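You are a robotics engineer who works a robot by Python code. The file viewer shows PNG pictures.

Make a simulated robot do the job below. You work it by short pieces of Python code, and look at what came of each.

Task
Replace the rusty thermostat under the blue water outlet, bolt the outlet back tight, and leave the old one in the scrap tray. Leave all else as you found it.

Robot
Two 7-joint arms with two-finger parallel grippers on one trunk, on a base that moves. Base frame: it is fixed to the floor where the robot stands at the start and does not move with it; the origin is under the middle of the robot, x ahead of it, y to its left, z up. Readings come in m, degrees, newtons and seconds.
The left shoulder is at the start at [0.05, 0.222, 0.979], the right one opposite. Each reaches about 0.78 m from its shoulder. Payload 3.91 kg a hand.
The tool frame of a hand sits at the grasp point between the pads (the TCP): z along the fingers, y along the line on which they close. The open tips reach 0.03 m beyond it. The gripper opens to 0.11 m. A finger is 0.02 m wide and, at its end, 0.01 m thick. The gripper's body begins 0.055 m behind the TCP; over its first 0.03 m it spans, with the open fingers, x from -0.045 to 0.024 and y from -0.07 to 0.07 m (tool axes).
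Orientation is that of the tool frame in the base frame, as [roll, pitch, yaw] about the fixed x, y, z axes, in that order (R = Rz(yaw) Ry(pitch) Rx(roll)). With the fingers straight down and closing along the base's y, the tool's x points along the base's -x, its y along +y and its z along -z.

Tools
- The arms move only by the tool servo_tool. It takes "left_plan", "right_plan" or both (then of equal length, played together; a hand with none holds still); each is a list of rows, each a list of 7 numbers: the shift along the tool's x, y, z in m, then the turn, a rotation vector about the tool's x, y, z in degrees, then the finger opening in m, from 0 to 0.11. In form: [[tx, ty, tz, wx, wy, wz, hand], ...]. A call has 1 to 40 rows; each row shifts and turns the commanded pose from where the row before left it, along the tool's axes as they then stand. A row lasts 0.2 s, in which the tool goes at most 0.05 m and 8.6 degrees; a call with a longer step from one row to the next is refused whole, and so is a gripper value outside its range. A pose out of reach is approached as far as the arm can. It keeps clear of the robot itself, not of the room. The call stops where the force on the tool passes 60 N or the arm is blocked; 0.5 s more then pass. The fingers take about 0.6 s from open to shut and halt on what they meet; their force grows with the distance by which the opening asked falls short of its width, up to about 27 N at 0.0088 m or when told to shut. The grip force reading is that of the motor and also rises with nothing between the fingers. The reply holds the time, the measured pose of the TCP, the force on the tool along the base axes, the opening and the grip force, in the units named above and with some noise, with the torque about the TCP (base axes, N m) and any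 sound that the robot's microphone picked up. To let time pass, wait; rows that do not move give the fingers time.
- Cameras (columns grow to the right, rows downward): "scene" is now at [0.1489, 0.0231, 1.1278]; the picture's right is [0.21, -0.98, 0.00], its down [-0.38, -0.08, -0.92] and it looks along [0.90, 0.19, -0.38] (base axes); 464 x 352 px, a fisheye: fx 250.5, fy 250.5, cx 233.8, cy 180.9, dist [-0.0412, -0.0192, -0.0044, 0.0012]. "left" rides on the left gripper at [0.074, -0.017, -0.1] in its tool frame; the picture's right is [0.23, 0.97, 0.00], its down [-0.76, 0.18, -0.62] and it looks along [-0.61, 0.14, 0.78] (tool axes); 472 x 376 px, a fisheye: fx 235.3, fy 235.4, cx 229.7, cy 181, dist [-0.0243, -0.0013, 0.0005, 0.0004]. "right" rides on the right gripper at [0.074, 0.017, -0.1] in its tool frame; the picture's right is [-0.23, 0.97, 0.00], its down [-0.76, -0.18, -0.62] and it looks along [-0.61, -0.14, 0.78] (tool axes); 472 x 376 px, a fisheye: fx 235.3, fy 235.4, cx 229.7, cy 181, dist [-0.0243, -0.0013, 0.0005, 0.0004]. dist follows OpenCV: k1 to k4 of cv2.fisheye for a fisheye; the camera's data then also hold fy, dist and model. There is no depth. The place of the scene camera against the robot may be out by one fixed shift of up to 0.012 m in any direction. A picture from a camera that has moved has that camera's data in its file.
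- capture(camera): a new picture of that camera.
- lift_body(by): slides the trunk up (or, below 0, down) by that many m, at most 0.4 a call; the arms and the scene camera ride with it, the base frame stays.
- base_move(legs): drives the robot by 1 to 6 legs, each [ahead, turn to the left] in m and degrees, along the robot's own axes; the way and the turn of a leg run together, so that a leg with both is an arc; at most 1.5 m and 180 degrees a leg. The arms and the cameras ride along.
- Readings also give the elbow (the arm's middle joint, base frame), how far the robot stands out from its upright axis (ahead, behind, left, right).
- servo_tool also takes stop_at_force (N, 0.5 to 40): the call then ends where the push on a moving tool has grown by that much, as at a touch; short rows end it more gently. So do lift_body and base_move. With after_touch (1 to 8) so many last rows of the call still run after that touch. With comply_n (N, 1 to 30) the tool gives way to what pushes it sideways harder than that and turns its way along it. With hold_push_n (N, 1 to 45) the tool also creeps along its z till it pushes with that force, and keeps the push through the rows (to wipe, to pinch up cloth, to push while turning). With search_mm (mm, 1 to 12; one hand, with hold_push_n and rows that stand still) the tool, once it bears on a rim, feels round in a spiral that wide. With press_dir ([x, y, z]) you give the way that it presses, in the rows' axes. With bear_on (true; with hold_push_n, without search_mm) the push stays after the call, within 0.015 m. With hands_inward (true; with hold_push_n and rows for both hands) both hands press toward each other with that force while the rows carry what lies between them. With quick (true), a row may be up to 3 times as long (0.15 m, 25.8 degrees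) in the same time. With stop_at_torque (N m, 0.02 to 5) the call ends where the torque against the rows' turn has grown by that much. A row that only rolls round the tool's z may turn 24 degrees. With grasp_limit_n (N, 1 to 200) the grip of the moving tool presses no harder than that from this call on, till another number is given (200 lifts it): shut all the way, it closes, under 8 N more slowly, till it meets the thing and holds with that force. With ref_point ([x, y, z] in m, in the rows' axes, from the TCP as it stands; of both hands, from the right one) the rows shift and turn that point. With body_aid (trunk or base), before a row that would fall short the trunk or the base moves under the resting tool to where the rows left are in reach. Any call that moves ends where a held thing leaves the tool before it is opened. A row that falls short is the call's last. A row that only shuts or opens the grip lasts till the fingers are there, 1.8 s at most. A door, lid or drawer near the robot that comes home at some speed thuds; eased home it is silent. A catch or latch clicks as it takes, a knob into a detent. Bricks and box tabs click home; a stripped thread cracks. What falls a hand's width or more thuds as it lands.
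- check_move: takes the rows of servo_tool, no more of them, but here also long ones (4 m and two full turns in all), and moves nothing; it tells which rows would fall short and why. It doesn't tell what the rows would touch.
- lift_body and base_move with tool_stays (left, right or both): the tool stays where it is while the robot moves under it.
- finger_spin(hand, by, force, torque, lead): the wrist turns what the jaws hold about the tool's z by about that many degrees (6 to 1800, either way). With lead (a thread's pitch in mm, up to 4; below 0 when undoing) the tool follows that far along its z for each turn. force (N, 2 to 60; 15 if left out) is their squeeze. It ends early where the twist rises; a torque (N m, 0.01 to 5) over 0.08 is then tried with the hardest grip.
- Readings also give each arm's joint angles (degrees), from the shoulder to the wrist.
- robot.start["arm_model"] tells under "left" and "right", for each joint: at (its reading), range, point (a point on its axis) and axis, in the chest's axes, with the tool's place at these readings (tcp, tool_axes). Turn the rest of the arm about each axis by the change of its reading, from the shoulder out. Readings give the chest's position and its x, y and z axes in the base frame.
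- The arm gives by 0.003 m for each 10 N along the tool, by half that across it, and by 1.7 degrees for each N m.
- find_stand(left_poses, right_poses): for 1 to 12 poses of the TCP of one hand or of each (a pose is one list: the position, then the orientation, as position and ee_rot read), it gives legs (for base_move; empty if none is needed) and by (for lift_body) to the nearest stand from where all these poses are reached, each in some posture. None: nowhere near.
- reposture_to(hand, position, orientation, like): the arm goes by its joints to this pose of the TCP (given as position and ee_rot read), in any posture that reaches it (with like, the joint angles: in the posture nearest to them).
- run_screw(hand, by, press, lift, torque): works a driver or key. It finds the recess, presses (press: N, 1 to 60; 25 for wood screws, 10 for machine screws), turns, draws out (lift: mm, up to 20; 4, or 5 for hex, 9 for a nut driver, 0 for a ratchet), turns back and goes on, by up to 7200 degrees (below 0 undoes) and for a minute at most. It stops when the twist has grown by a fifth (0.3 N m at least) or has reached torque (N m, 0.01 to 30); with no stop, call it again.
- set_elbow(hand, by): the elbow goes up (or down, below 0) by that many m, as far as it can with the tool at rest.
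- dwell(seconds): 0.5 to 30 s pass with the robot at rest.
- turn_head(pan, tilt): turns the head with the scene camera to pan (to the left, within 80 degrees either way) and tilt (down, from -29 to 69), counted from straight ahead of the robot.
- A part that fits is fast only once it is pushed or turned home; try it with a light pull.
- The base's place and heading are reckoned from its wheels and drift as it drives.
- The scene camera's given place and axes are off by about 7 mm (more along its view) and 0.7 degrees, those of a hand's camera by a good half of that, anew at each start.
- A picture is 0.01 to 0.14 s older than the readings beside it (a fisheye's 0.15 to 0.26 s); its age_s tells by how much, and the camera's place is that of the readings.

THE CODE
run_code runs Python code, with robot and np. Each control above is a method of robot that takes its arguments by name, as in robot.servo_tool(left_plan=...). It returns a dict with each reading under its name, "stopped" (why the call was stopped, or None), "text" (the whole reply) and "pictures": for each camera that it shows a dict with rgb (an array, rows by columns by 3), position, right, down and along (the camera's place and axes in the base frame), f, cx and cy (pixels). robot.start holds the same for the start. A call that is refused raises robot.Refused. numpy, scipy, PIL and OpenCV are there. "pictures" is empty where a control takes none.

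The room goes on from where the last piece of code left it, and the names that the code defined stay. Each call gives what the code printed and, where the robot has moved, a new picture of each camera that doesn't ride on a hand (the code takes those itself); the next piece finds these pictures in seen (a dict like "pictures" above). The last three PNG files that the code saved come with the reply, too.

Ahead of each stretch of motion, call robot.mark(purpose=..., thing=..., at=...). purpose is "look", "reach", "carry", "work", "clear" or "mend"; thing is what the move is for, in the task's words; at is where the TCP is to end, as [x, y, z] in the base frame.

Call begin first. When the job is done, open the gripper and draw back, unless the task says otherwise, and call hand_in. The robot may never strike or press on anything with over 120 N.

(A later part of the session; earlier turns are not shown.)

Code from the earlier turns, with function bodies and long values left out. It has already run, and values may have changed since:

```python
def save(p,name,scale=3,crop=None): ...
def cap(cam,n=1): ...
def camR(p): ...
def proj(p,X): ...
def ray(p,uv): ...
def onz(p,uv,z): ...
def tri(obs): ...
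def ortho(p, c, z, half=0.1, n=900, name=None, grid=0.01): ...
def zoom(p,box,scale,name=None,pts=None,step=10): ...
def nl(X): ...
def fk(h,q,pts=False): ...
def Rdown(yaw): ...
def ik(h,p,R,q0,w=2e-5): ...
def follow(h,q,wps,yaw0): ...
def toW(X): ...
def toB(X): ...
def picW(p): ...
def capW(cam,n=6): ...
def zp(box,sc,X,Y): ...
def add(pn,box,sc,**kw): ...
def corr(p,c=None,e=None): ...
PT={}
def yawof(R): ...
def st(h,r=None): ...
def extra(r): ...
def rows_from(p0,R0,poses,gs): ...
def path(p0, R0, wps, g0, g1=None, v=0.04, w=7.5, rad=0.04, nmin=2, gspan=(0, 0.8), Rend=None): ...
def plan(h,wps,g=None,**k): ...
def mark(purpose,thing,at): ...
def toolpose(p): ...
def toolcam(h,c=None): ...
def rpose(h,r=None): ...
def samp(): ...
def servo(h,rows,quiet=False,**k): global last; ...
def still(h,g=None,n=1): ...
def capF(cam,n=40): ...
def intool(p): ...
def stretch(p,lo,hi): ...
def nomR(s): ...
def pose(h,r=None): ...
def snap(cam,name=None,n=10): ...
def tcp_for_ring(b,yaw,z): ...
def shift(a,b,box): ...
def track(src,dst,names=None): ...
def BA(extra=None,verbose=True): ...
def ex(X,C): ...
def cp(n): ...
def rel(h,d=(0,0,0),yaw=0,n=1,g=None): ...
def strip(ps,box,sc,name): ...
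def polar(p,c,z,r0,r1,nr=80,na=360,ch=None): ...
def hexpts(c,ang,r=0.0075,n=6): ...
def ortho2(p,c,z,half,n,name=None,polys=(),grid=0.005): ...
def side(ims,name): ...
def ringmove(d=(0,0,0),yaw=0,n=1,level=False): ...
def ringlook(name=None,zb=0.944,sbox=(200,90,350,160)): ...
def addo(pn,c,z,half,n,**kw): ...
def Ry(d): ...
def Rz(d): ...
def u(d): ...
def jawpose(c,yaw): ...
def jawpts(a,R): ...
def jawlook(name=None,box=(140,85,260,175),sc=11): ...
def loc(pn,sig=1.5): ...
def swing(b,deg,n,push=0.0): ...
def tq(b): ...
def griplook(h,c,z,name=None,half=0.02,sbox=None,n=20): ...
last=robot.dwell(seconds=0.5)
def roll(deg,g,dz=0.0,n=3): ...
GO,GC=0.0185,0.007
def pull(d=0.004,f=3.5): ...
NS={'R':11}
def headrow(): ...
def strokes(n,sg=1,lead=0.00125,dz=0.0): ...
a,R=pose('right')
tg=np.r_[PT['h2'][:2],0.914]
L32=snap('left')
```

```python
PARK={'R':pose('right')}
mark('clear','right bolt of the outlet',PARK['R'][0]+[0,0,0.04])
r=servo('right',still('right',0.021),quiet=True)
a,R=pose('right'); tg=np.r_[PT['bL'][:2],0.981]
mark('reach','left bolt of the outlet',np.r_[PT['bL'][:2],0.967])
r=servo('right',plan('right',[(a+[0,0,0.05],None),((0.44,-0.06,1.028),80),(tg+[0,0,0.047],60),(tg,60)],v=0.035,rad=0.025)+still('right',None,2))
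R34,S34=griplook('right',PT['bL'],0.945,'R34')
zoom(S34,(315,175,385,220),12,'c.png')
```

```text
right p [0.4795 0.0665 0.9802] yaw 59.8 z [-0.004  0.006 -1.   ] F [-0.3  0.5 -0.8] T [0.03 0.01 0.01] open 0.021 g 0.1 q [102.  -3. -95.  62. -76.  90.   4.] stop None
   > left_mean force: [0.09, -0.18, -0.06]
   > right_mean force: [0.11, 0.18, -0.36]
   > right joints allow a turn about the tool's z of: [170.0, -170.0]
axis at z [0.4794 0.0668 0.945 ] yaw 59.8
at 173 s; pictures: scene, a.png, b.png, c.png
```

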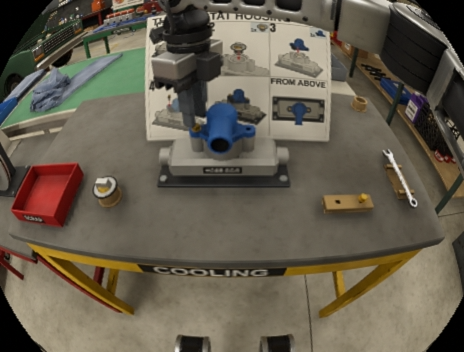

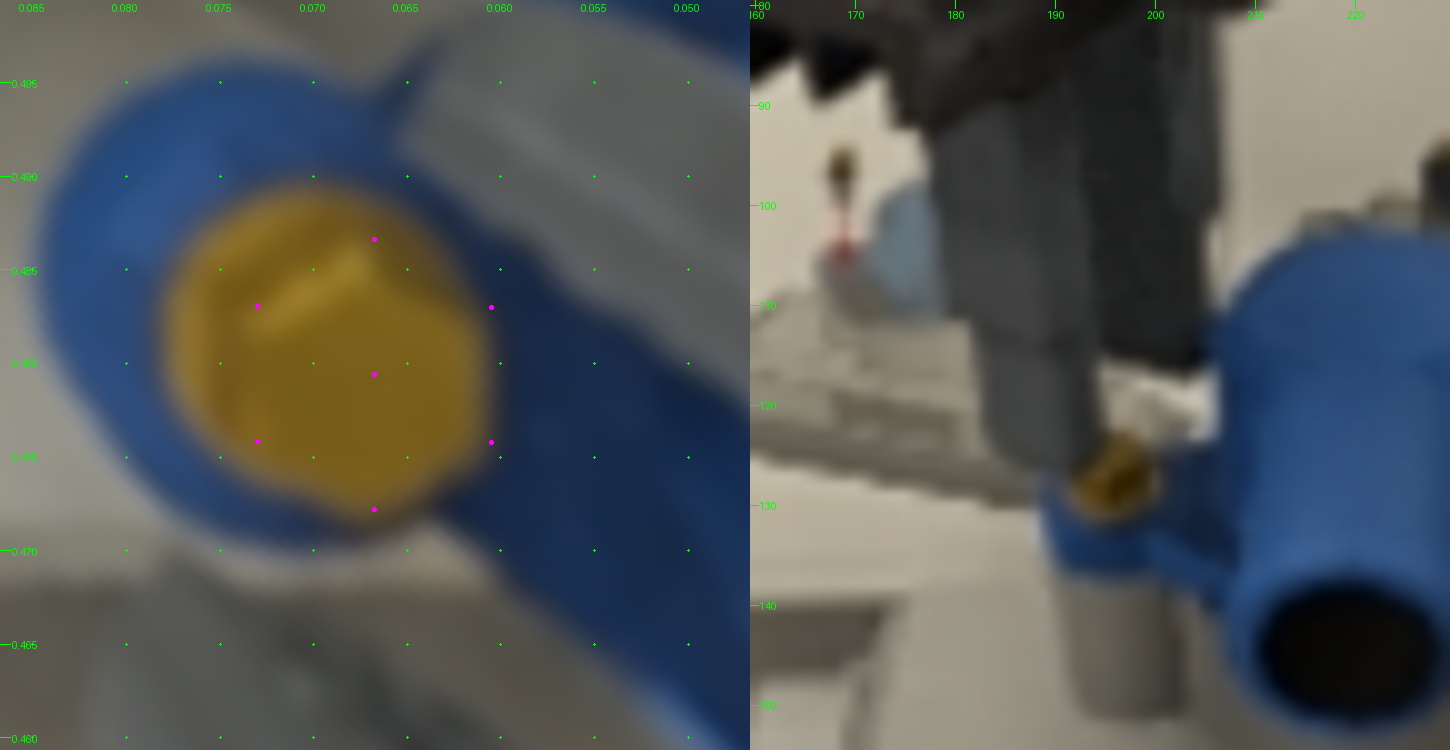

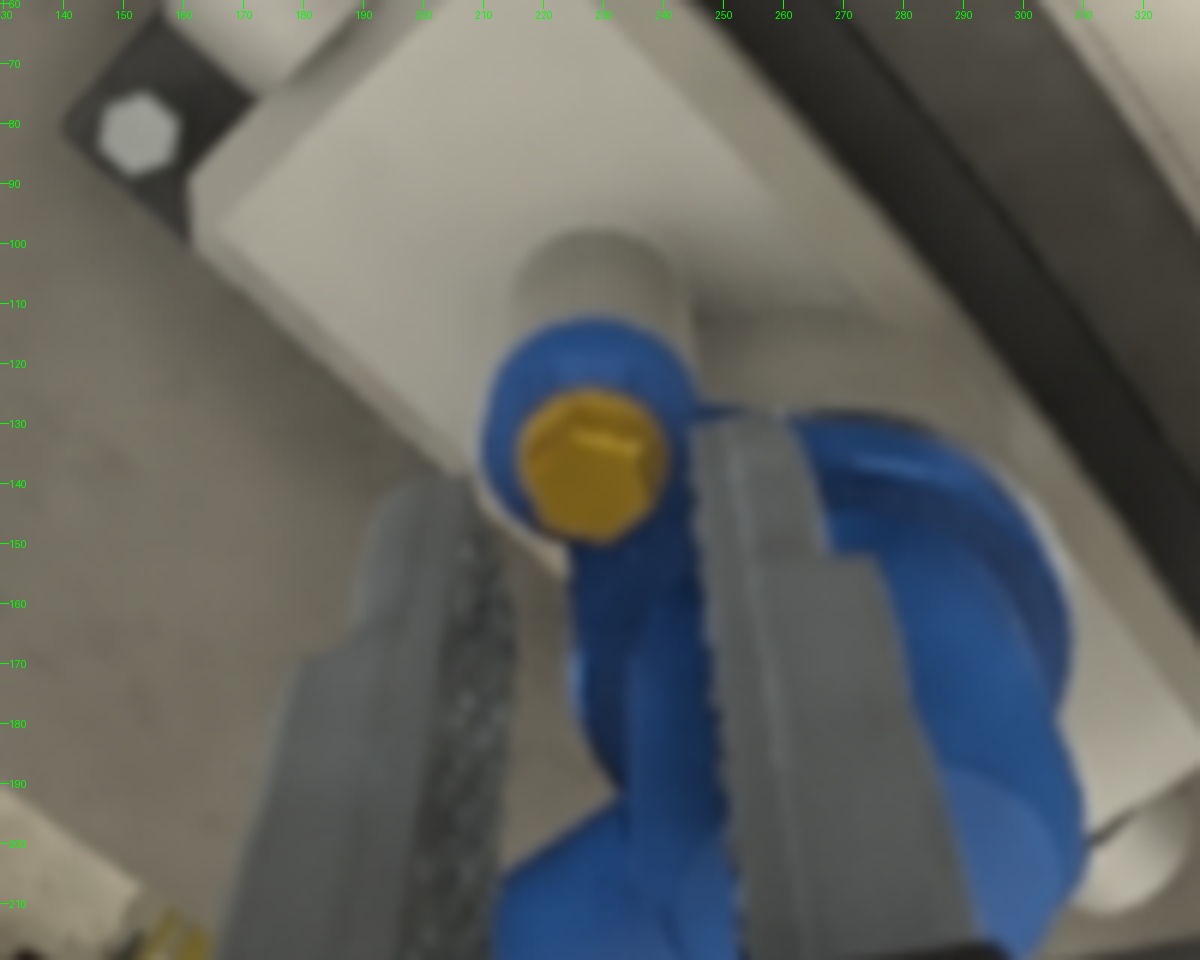

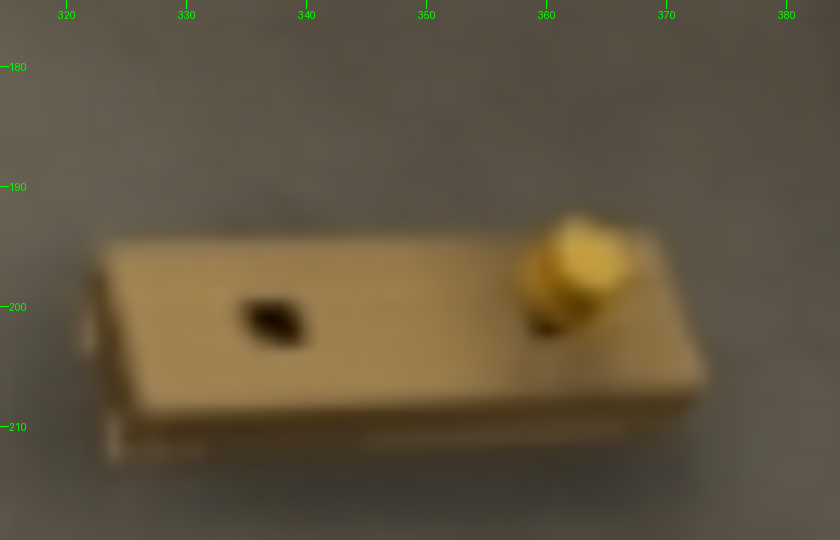

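```python
r=servo('right',rel('right',(-0.0006,0.0005,-0.0133),n=4,g=0.0195),stop_at_force=4)
mark('work','left bolt of the outlet',np.r_[PT['bL'][:2],0.973])
r=servo('right',still('right',GC)+roll(60,GC,0.0002)); NS['L']=1; hr=headrow(); print(hr)
if not r['stopped'] and abs(r['right_opening']-0.0121)<0.0006 and hr and hr>=157:
    for i in range(2):
        r=servo('right',strokes(5)); NS['L']+=5; hr=headrow(); print(NS,hr)
        if r['stopped'] or abs(r['right_opening']-0.0121)>0.0008 or hr is None or hr<155: break
R35,S35=griplook('right',PT['bL'],0.947,n=8)
```

```text
right p [0.479  0.0676 0.968 ] yaw 59.9 z [-0.003  0.006 -1.   ] F [-1.  -0.2 -0.1] T [0.01 0.04 0.03] open 0.021 g 0.0 q [101.  -3. -96.  63. -76.  89.   5.] stop None
   > right joints allow a turn about the tool's z of: [170.0, -170.0]
right p [0.4793 0.068  0.9678] yaw 120.1 z [-0.004  0.001 -1.   ] F [-0.4 -0.1 -0.4] T [-0.01  0.   -0.05] open 0.0121 g 15.8 q [100.  -3. -93.  62. -80.  91. -55.] stop None
   > right joints allow a turn about the tool's z of: [230.0, -110.0]
158
right p [0.479  0.0678 0.9699] yaw 120.2 z [-0.003 -0.    -1.   ] F [-3.   0.   0.6] T [-0.04  0.06 -0.05] open 0.0121 g 16.0 q [100.  -3. -93.  62. -79.  91. -55.] stop None
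   > right joints allow a turn about the tool's z of: [230.0, -110.0]
{'R': 26, 'L': 6} 159
right p [0.4781 0.0678 0.9711] yaw 120.2 z [ 0.001  0.001 -1.   ] F [-0.1 -1.1 -0.2] T [-0.03  0.   -0.02] open 0.0121 g 15.6 q [100.  -3. -92.  63. -80.  92. -54.] stop None
   > right joints allow a turn about the tool's z of: [230.0, -110.0]
{'R': 26, 'L': 11} 159
axis at z [0.4781 0.0678 0.947 ] yaw 120.2
at 200 s; pictures: scene, a.png, b.png
```

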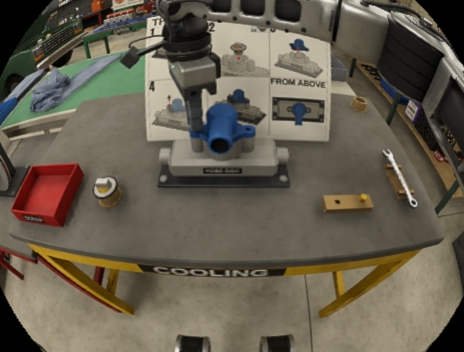

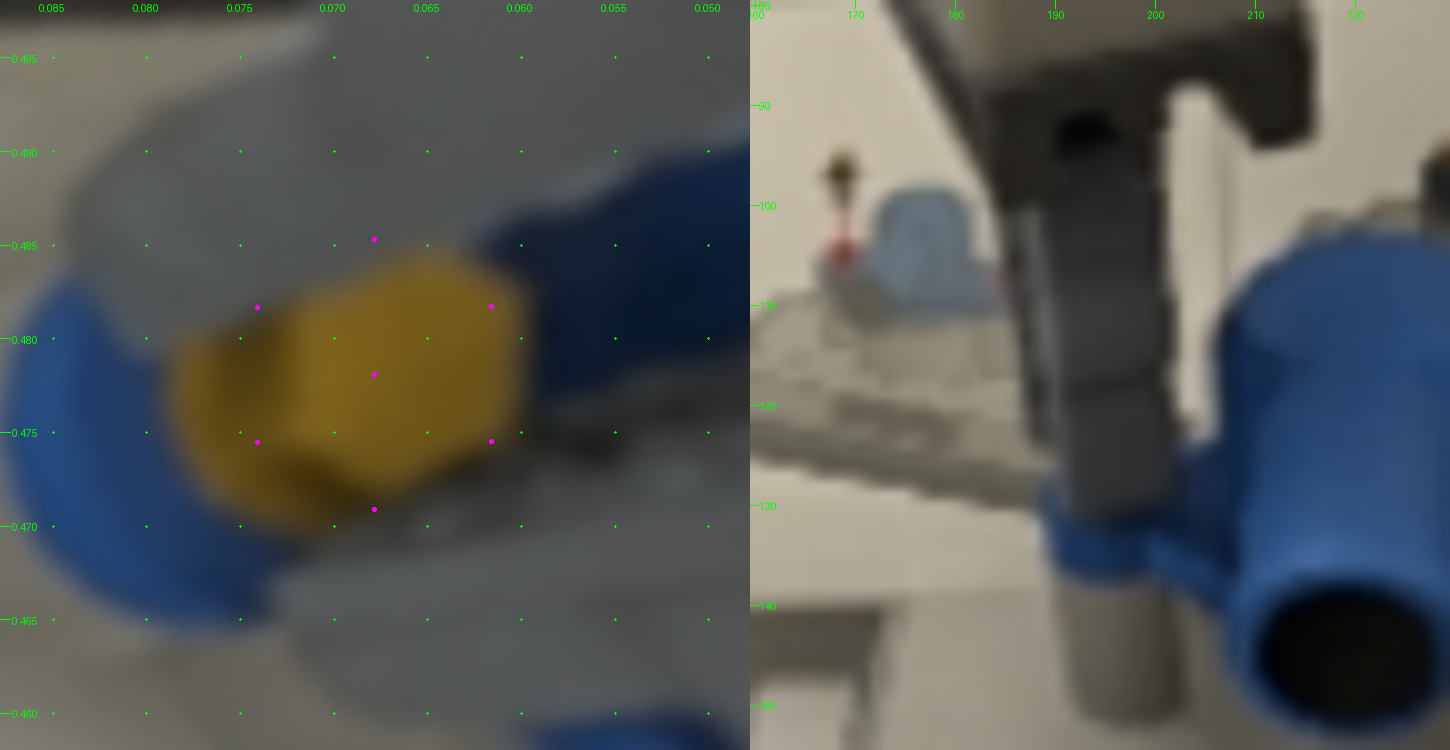

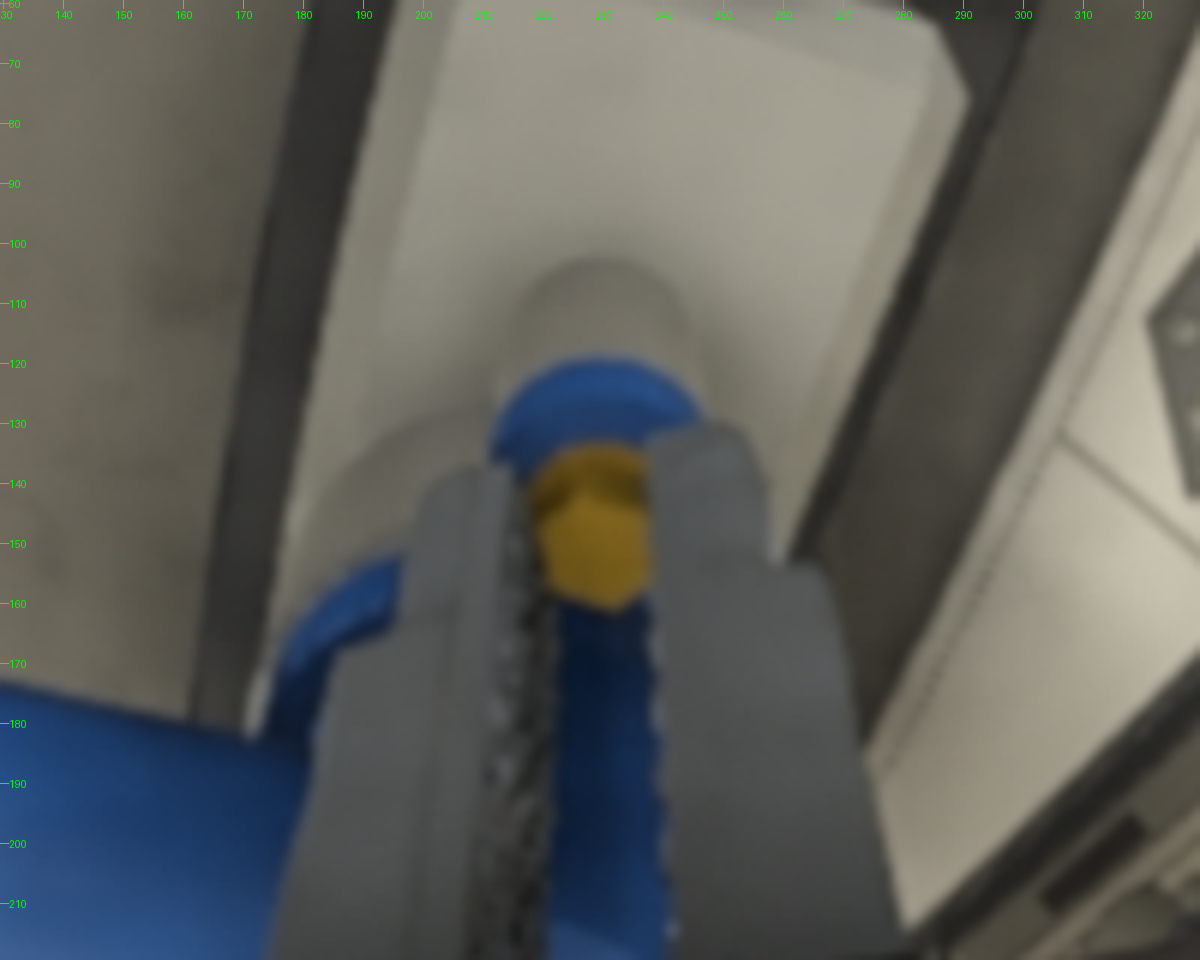

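```python
ok=True
for n in (5,5,3):
    r=servo('right',strokes(n)); NS['L']+=n; hr=headrow(); print(NS,hr)
    if r['stopped'] or abs(r['right_opening']-0.0121)>0.0008 or hr is None or hr<155: ok=False; break
if ok: free=pull()
print(toW(last['chest position']))
R36,S36=griplook('right',PT['bL'],0.953,n=8)
```

```text
right p [0.4794 0.068  0.973 ] yaw 120.0 z [-0.001 -0.002 -1.   ] F [-0.9 -0.3 -0.1] T [-0.02  0.01 -0.03] open 0.0121 g 16.5 q [100.  -3. -93.  62. -80.  92. -55.] stop None
   > right joints allow a turn about the tool's z of: [230.0, -110.0]
{'R': 26, 'L': 16} 157
right p [0.4785 0.0679 0.9735] yaw 120.1 z [ 0.    -0.001 -1.   ] F [-0.6 -0.5 -0.8] T [-0.    0.02 -0.03] open 0.0121 g 15.6 q [100.  -3. -92.  62. -80.  92. -55.] stop None
   > right joints allow a turn about the tool's z of: [230.0, -110.0]
{'R': 26, 'L': 21} 157
right p [0.4791 0.069  0.9757] yaw 120.2 z [-0.002  0.002 -1.   ] F [-1.   0.6  0.2] T [ 0.01 -0.01 -0.01] open 0.0121 g 16.0 q [100.  -3. -92.  62. -80.  93. -55.] stop None
   > right joints allow a turn about the tool's z of: [230.0, -110.0]
{'R': 26, 'L': 24} 157
pull z 0.9757 -> 0.9796 0.0121 [0.9, -0.5, -1.0] None
[0.0005 0.0005 1.1002]
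axis at z [0.4794 0.0681 0.953 ] yaw 120.1
at 235 s; pictures: scene, a.png, b.png
```

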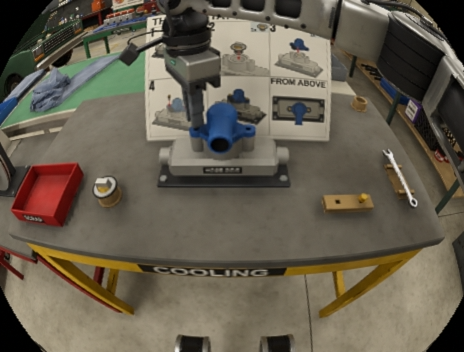

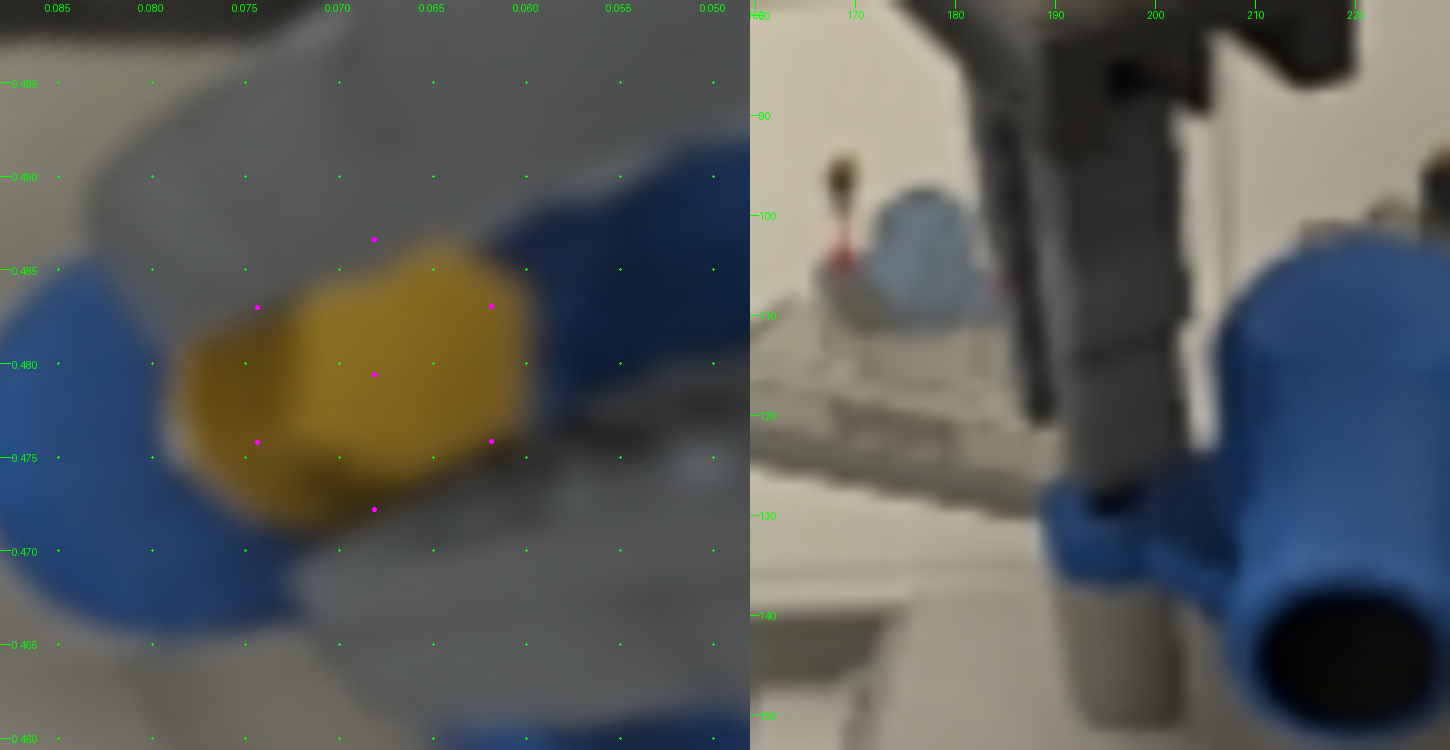

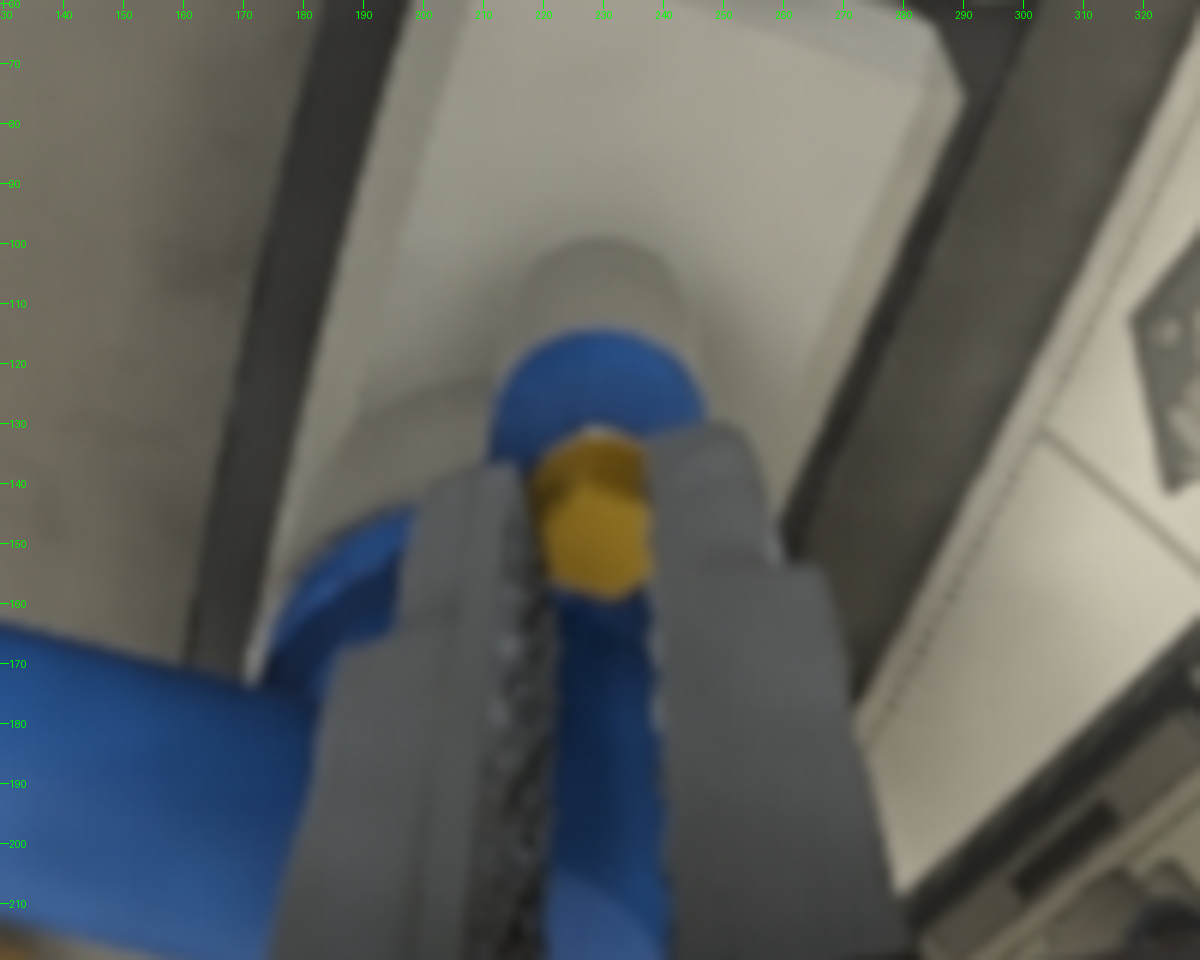

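```python
a,R=pose('right'); tg=np.r_[PT['h1'][:2]-[0.001,0.0005],0.914]
mark('carry','left bolt of the outlet',np.r_[PT['h1'][:2],0.896])
r=servo('right',plan('right',[((a[0],a[1],1.04),None),((0.43,-0.05,1.036),None),(tg+[0,0,0.04],None),(tg,None)],v=0.026,rad=0.02)+still('right',None,2))
R37,S37=griplook('right',PT['h1'],PT['h1'][2],'R37')
```

```text
right p [ 0.3787 -0.1826  0.913 ] yaw 120.1 z [-0.001  0.003 -1.   ] F [-1.1  0.1  0.5] T [0.03 0.01 0.03] open 0.0121 g 16.2 q [ 95.  51. -95. 119. -88.  88. -53.] stop None
   > left_mean force: [-0.28, -0.1, 0.05]
   > right_mean force: [0.12, -0.19, -0.35]
   > right joints allow a turn about the tool's z of: [220.0, -120.0]
axis at z [ 0.3786 -0.1824  0.8576] yaw 120.1
at 239 s; pictures: scene, a.png, b.png
```

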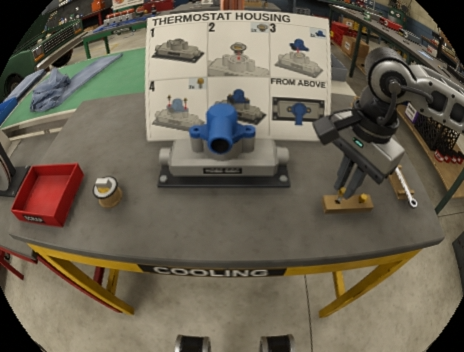

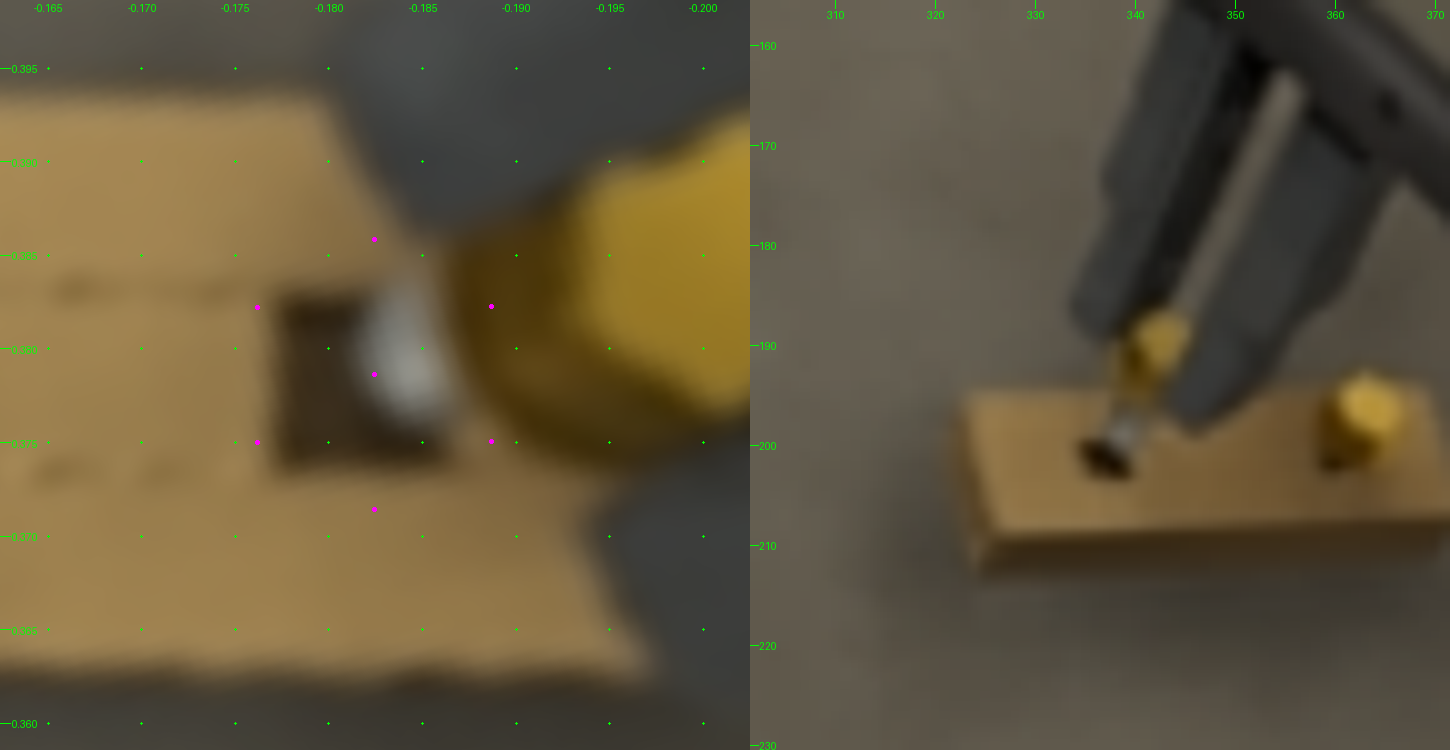

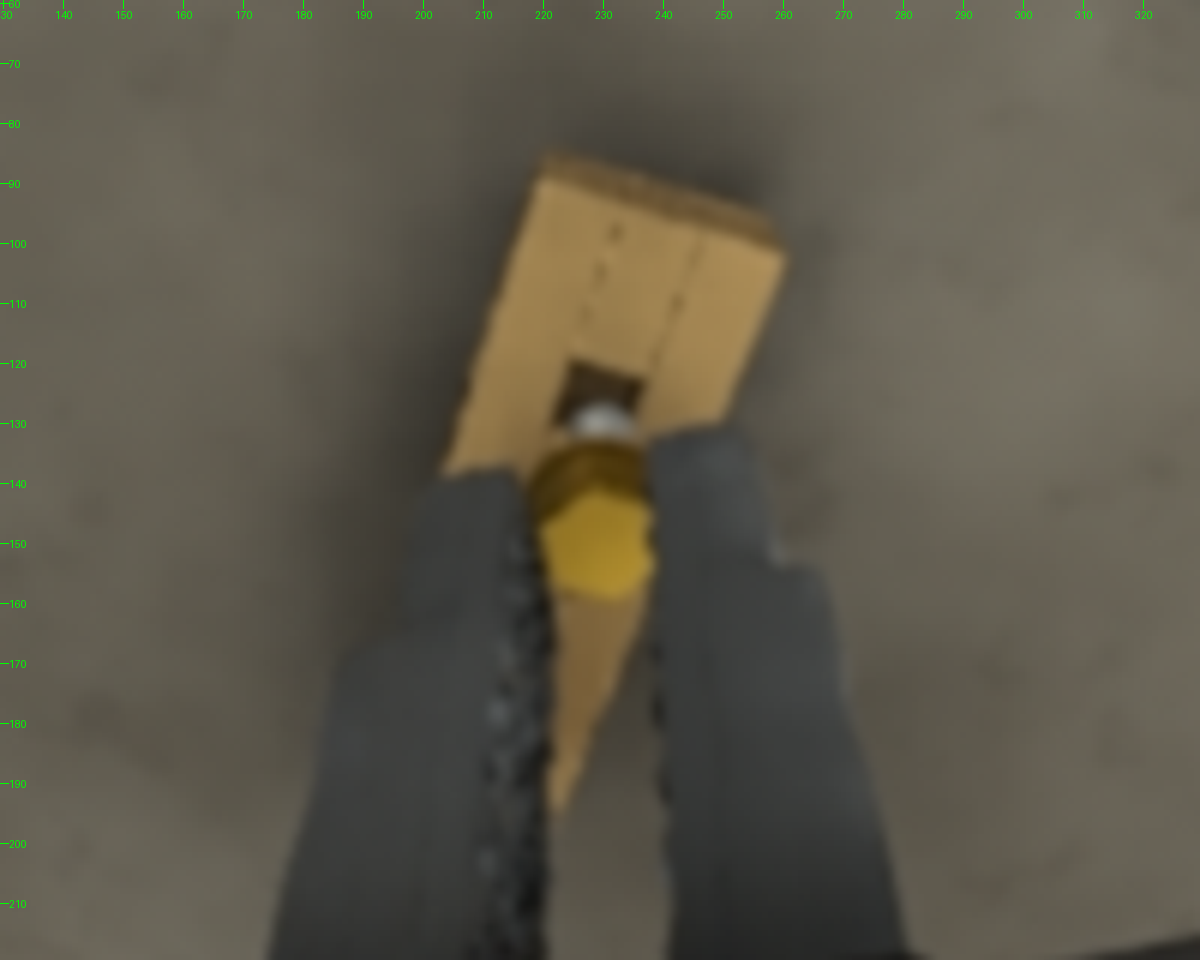

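```python
r=servo('right',rel('right',(-0.0003,0.0005,-0.004),n=2)+rel('right',(0,0,-0.018),n=9),stop_at_force=3)
PARK['L']=pose('right')
if PARK['L'][0][2]<0.899:
    mark('clear','left bolt of the outlet',PARK['L'][0]+[0,0,0.04])
    r=servo('right',still('right',0.021),quiet=True)
    C=(PT['bL']+PT['bR'])/2; print(C)
    a,R=pose('right'); tg=np.r_[C[:2],1.012]
    mark('reach','blue water outlet',np.r_[C[:2],0.975])
    r=servo('right',plan('right',[(a+[0,0,0.07],None),((0.44,-0.07,1.03),160),(tg+[0,0,0.02],179.8),(tg,179.8)],g=0.068,gspan=(0.2,0.8),v=0.035,rad=0.025)+still('right',0.068,2))
    R38=snap('right','R38',20); S38=snap('scene','S38')
    zoom(R38,(60,40,420,240),4,'a.png'); zoom(S38,(170,70,390,220),6,'b.png')
    a,R=R38['tool']; side([ortho2(corr(R38),C,0.9735,0.04,750,polys=[hexpts(a,0,0.019,12)]),ortho2(corr(R38),C,0.9355,0.06,750,polys=[hexpts(PT['bL'],0,0.0048,12),hexpts(PT['bR'],0,0.0048,12)],grid=0.01)],'c.png')
```

```text
right p [ 0.379  -0.1821  0.8975] yaw 120.0 z [ 0.     0.002 -1.   ] F [-0.1 -0.1  0.3] T [ 0.   -0.02  0.01] open 0.0121 g 16.1 q [ 93.  51. -96. 119. -90.  86. -52.] stop stopped in row 10 (right hand): the force on the tool changed by as much as was asked; the commanded pose now lies on the row's line, as far along as the tool got
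   > right joints allow a turn about the tool's z of: [220.0, -120.0]
   > stopped in row 10 (right hand): the force on the tool changed by as much as was asked; the commanded pose now lies on the row's line, as far along as the tool got
[0.4788 0.0228 0.9449]
right p [0.4779 0.0218 1.0099] yaw 179.7 z [ 0.001  0.    -1.   ] F [-1.1  0.5  0. ] T [-0.   -0.01  0.02] open 0.0681 g 0.1 q [ 101.    5.  -86.   70.  -81.   98. -114.] stop None
   > left_mean force: [-0.09, 0.34, 0.23]
   > right_mean force: [0.09, 0.01, 0.27]
   > right joints allow a turn about the tool's z of: [290.0, -50.0]
at 245 s; pictures: scene, a.png, b.png, c.png
```

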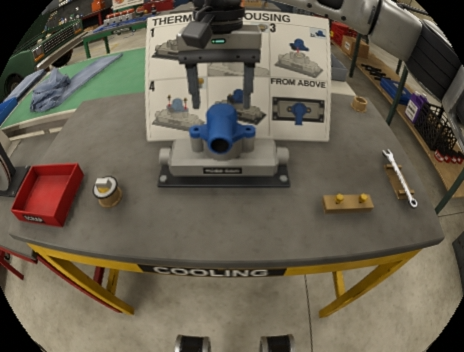

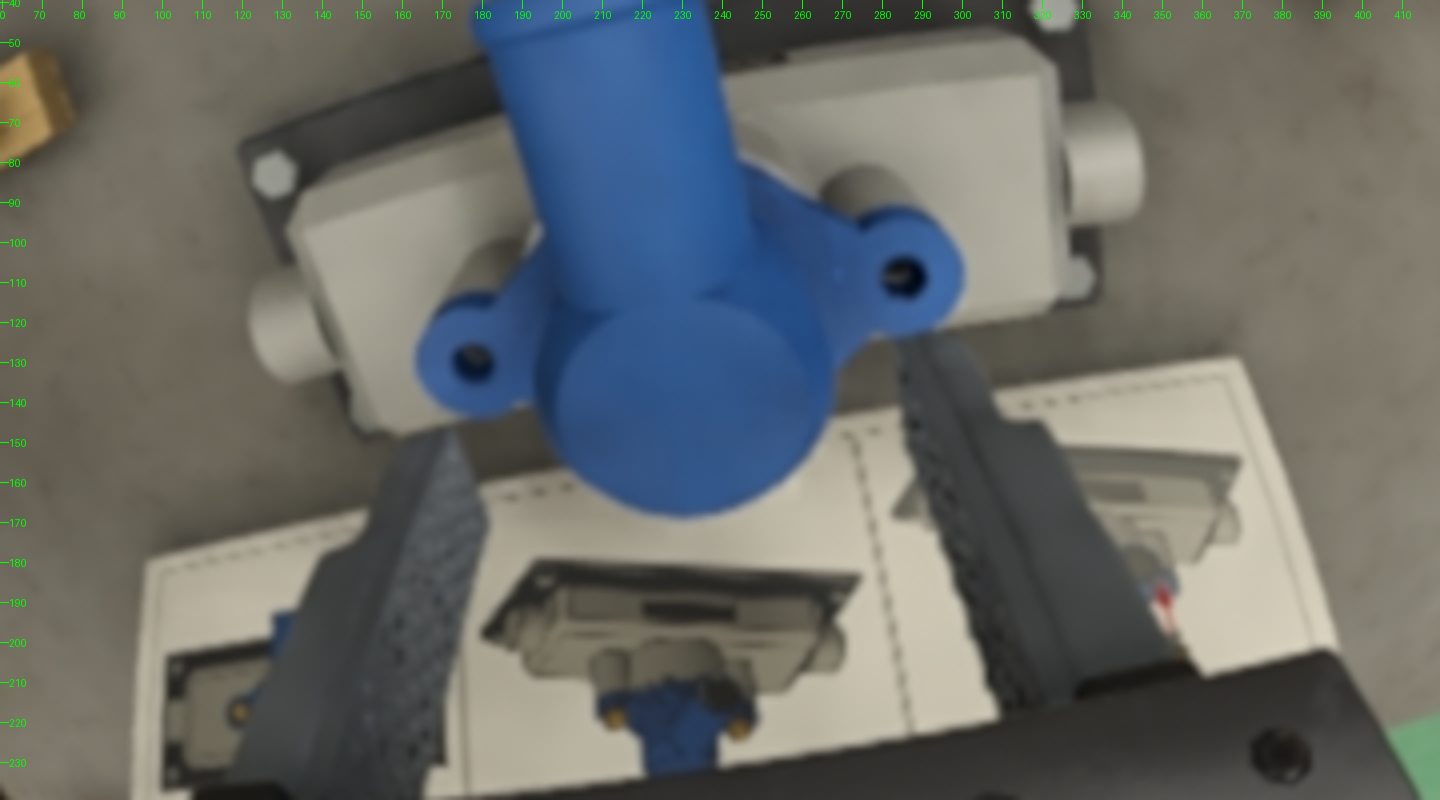

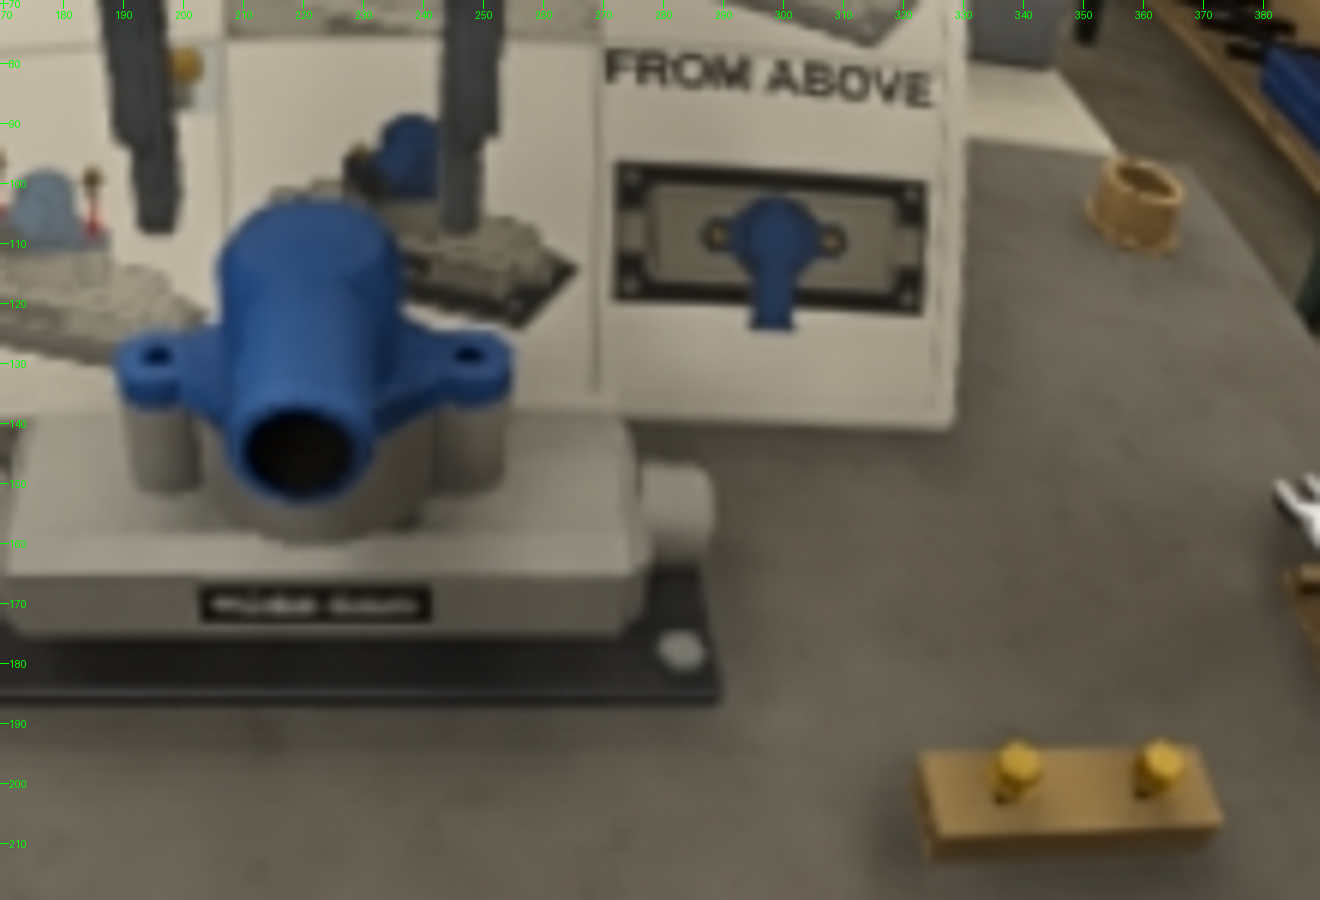

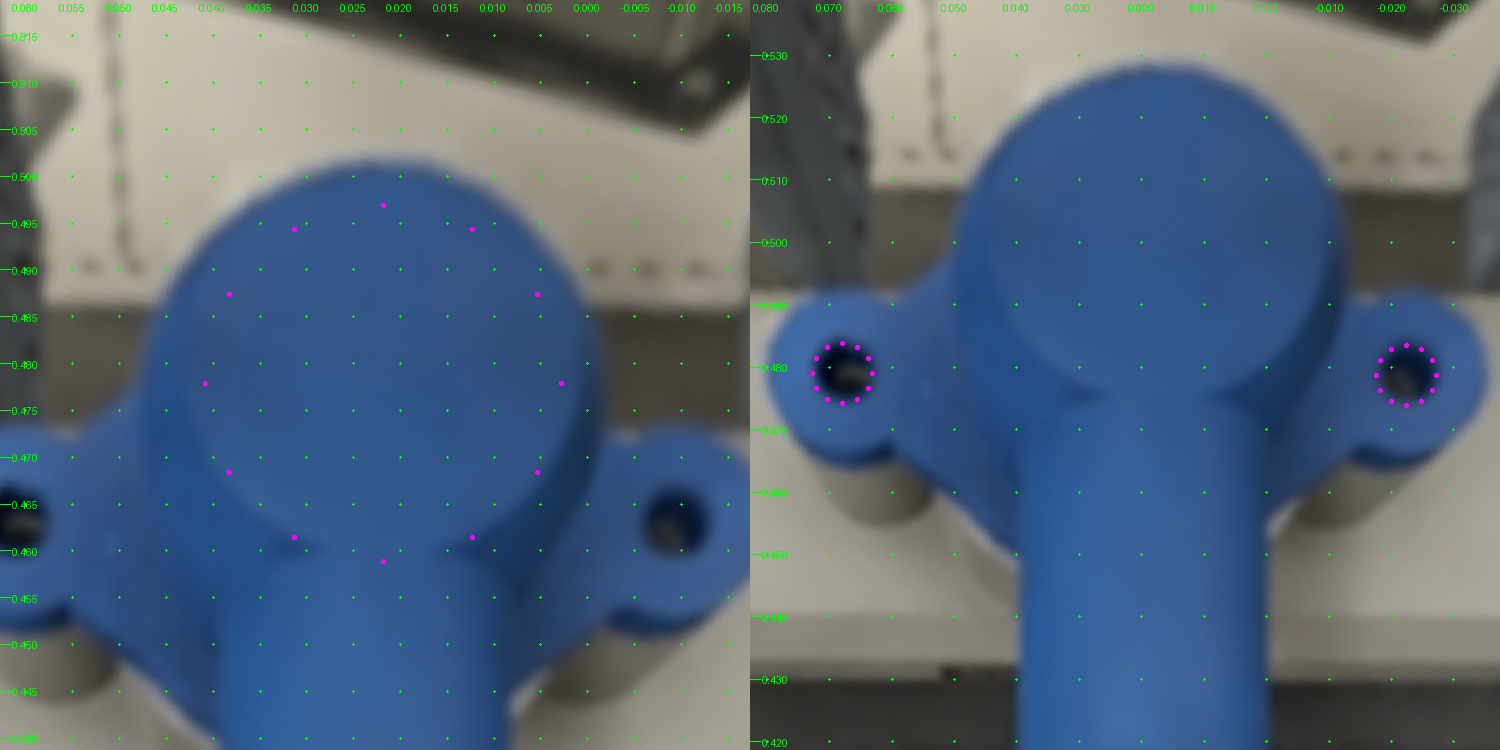

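```python
add('R38',(60,40),4,pFR=(274,175),oR=(474,361),oL=(904,276)); add('S38',(170,70),6,oL=(157,355),oR=(468,353),pFR=(681,650)); track('S7','S38',['pFL','th','postL','postR','q1','q2','q3','q4','qL','qR'])
r=servo('right',rel('right',(0.001,0.0008,-0.010),n=2)+rel('right',(0,0,-0.0235),n=5),stop_at_force=5)
r=servo('right',still('right',0.0)+still('right',0.0,2),grasp_limit_n=20)
R39=snap('right','R39',20); S39=snap('scene','S39'); OUT_HOME=R39['tool']
zoom(R39,(60,0,420,240),4,'a.png'); side([zoom(S38,(180,85,265,165),8),zoom(S39,(180,85,265,165),8)],'b.png')
```

```text
right p [0.4778 0.0236 0.9786] yaw 179.7 z [ 0.002  0.001 -1.   ] F [-0.4 -0.5 -0.2] T [-0.01  0.    0.  ] open 0.0681 g 0.1 q [  98.    6.  -88.   72.  -84.   95. -113.] stop None
   > right joints allow a turn about the tool's z of: [290.0, -50.0]
right p [0.4779 0.0238 0.9785] yaw 179.7 z [ 0.002  0.001 -1.   ] F [ 0.8 -0.2  0.1] T [-0.01  0.01 -0.03] open 0.0499 g 16.3 q [  98.    6.  -88.   72.  -84.   95. -113.] stop None
   > left_mean force: [0.15, 0.01, -0.13]
   > right_mean force: [0.22, -0.65, 0.05]
   > right joints allow a turn about the tool's z of: [290.0, -50.0]
at 248 s; pictures: scene, a.png, b.png
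```

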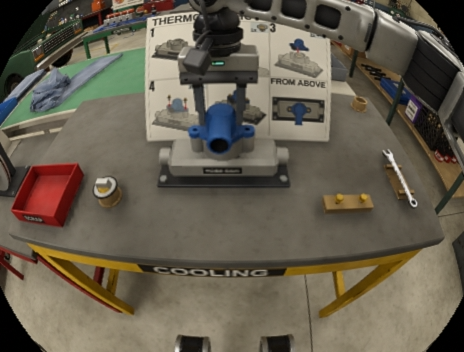

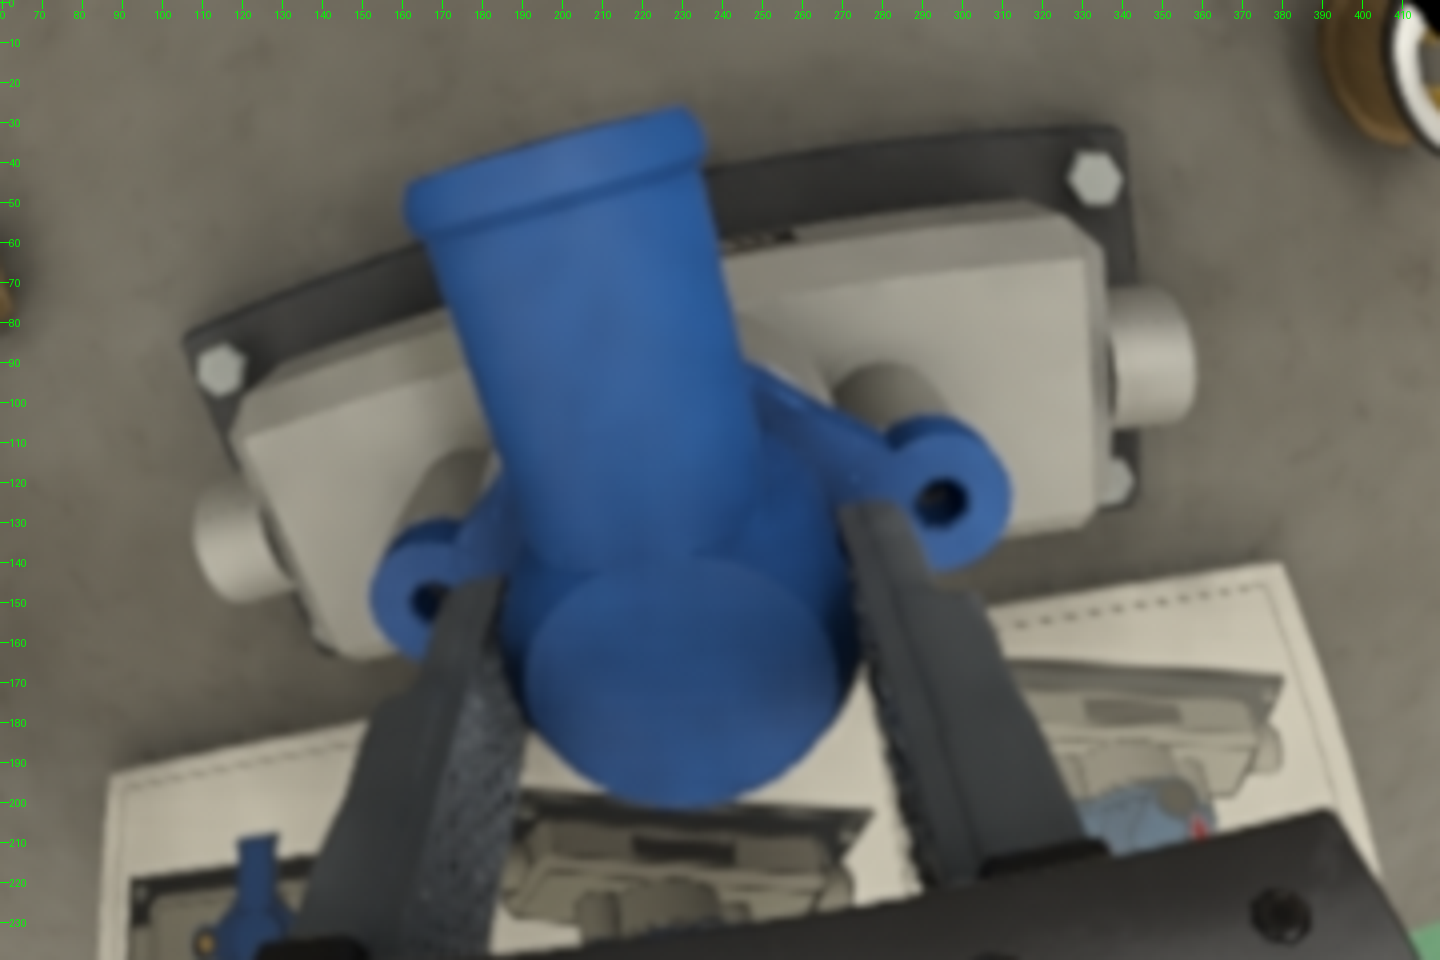

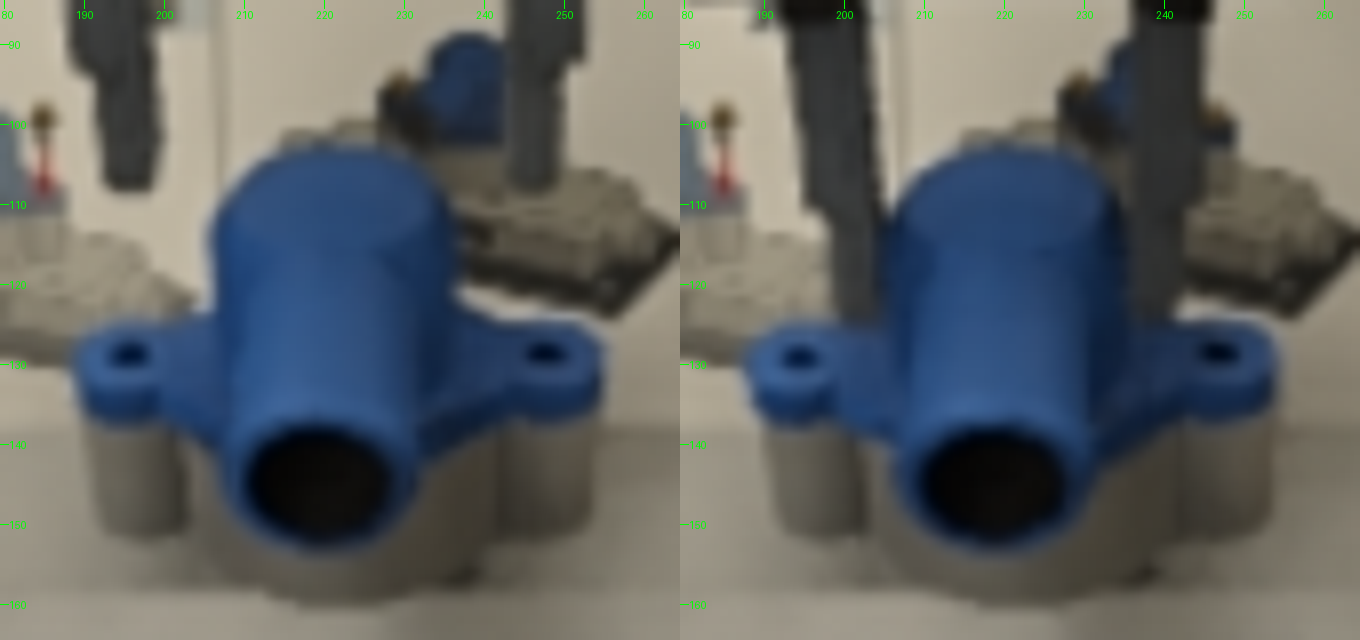

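```python
mark('carry','blue water outlet',(0.47,-0.22,0.97))
r=servo('right',rel('right',(0,0,0.012),n=3),stop_at_force=8)
if not r['stopped']:
    a,R=pose('right')
    r=servo('right',plan('right',[(a+[0,0,0.04],None),((0.475,-0.12,1.025),None),((0.47,-0.22,0.97),None)],v=0.026,rad=0.018)+still('right',None,2))
R40=snap('right','R40',12); S40=snap('scene','S40',16); L40=snap('left','L40',12)
zoom(R40,(60,0,472,240),3,'a.png',step=20); zoom(S40,(180,95,265,170),12,'b.png'); zoom(L40,(60,70,260,150),7,'c.png')
```

```text
right p [0.4796 0.0235 0.9916] yaw 179.7 z [ 0.003  0.001 -1.   ] F [-0.4 -0.7 -2.6] T [-0.01 -0.04 -0.01] open 0.0499 g 16.4 q [  99.    5.  -87.   71.  -83.   96. -114.] stop None
   > right joints allow a turn about the tool's z of: [290.0, -50.0]
right p [ 0.4703 -0.2193  0.9711] yaw 179.7 z [ 0.002  0.    -1.   ] F [-0.9  0.  -4. ] T [-0.02 -0.05  0.01] open 0.0499 g 16.5 q [  96.   46.  -87.   96.  -85.   97. -130.] stop None
   > left_mean force: [0.22, -0.43, 0.08]
   > right_mean force: [0.03, -0.59, -3.65]
   > right joints allow a turn about the tool's z of: [300.0, -40.0]
at 252 s; pictures: scene, a.png, b.png, c.png
```

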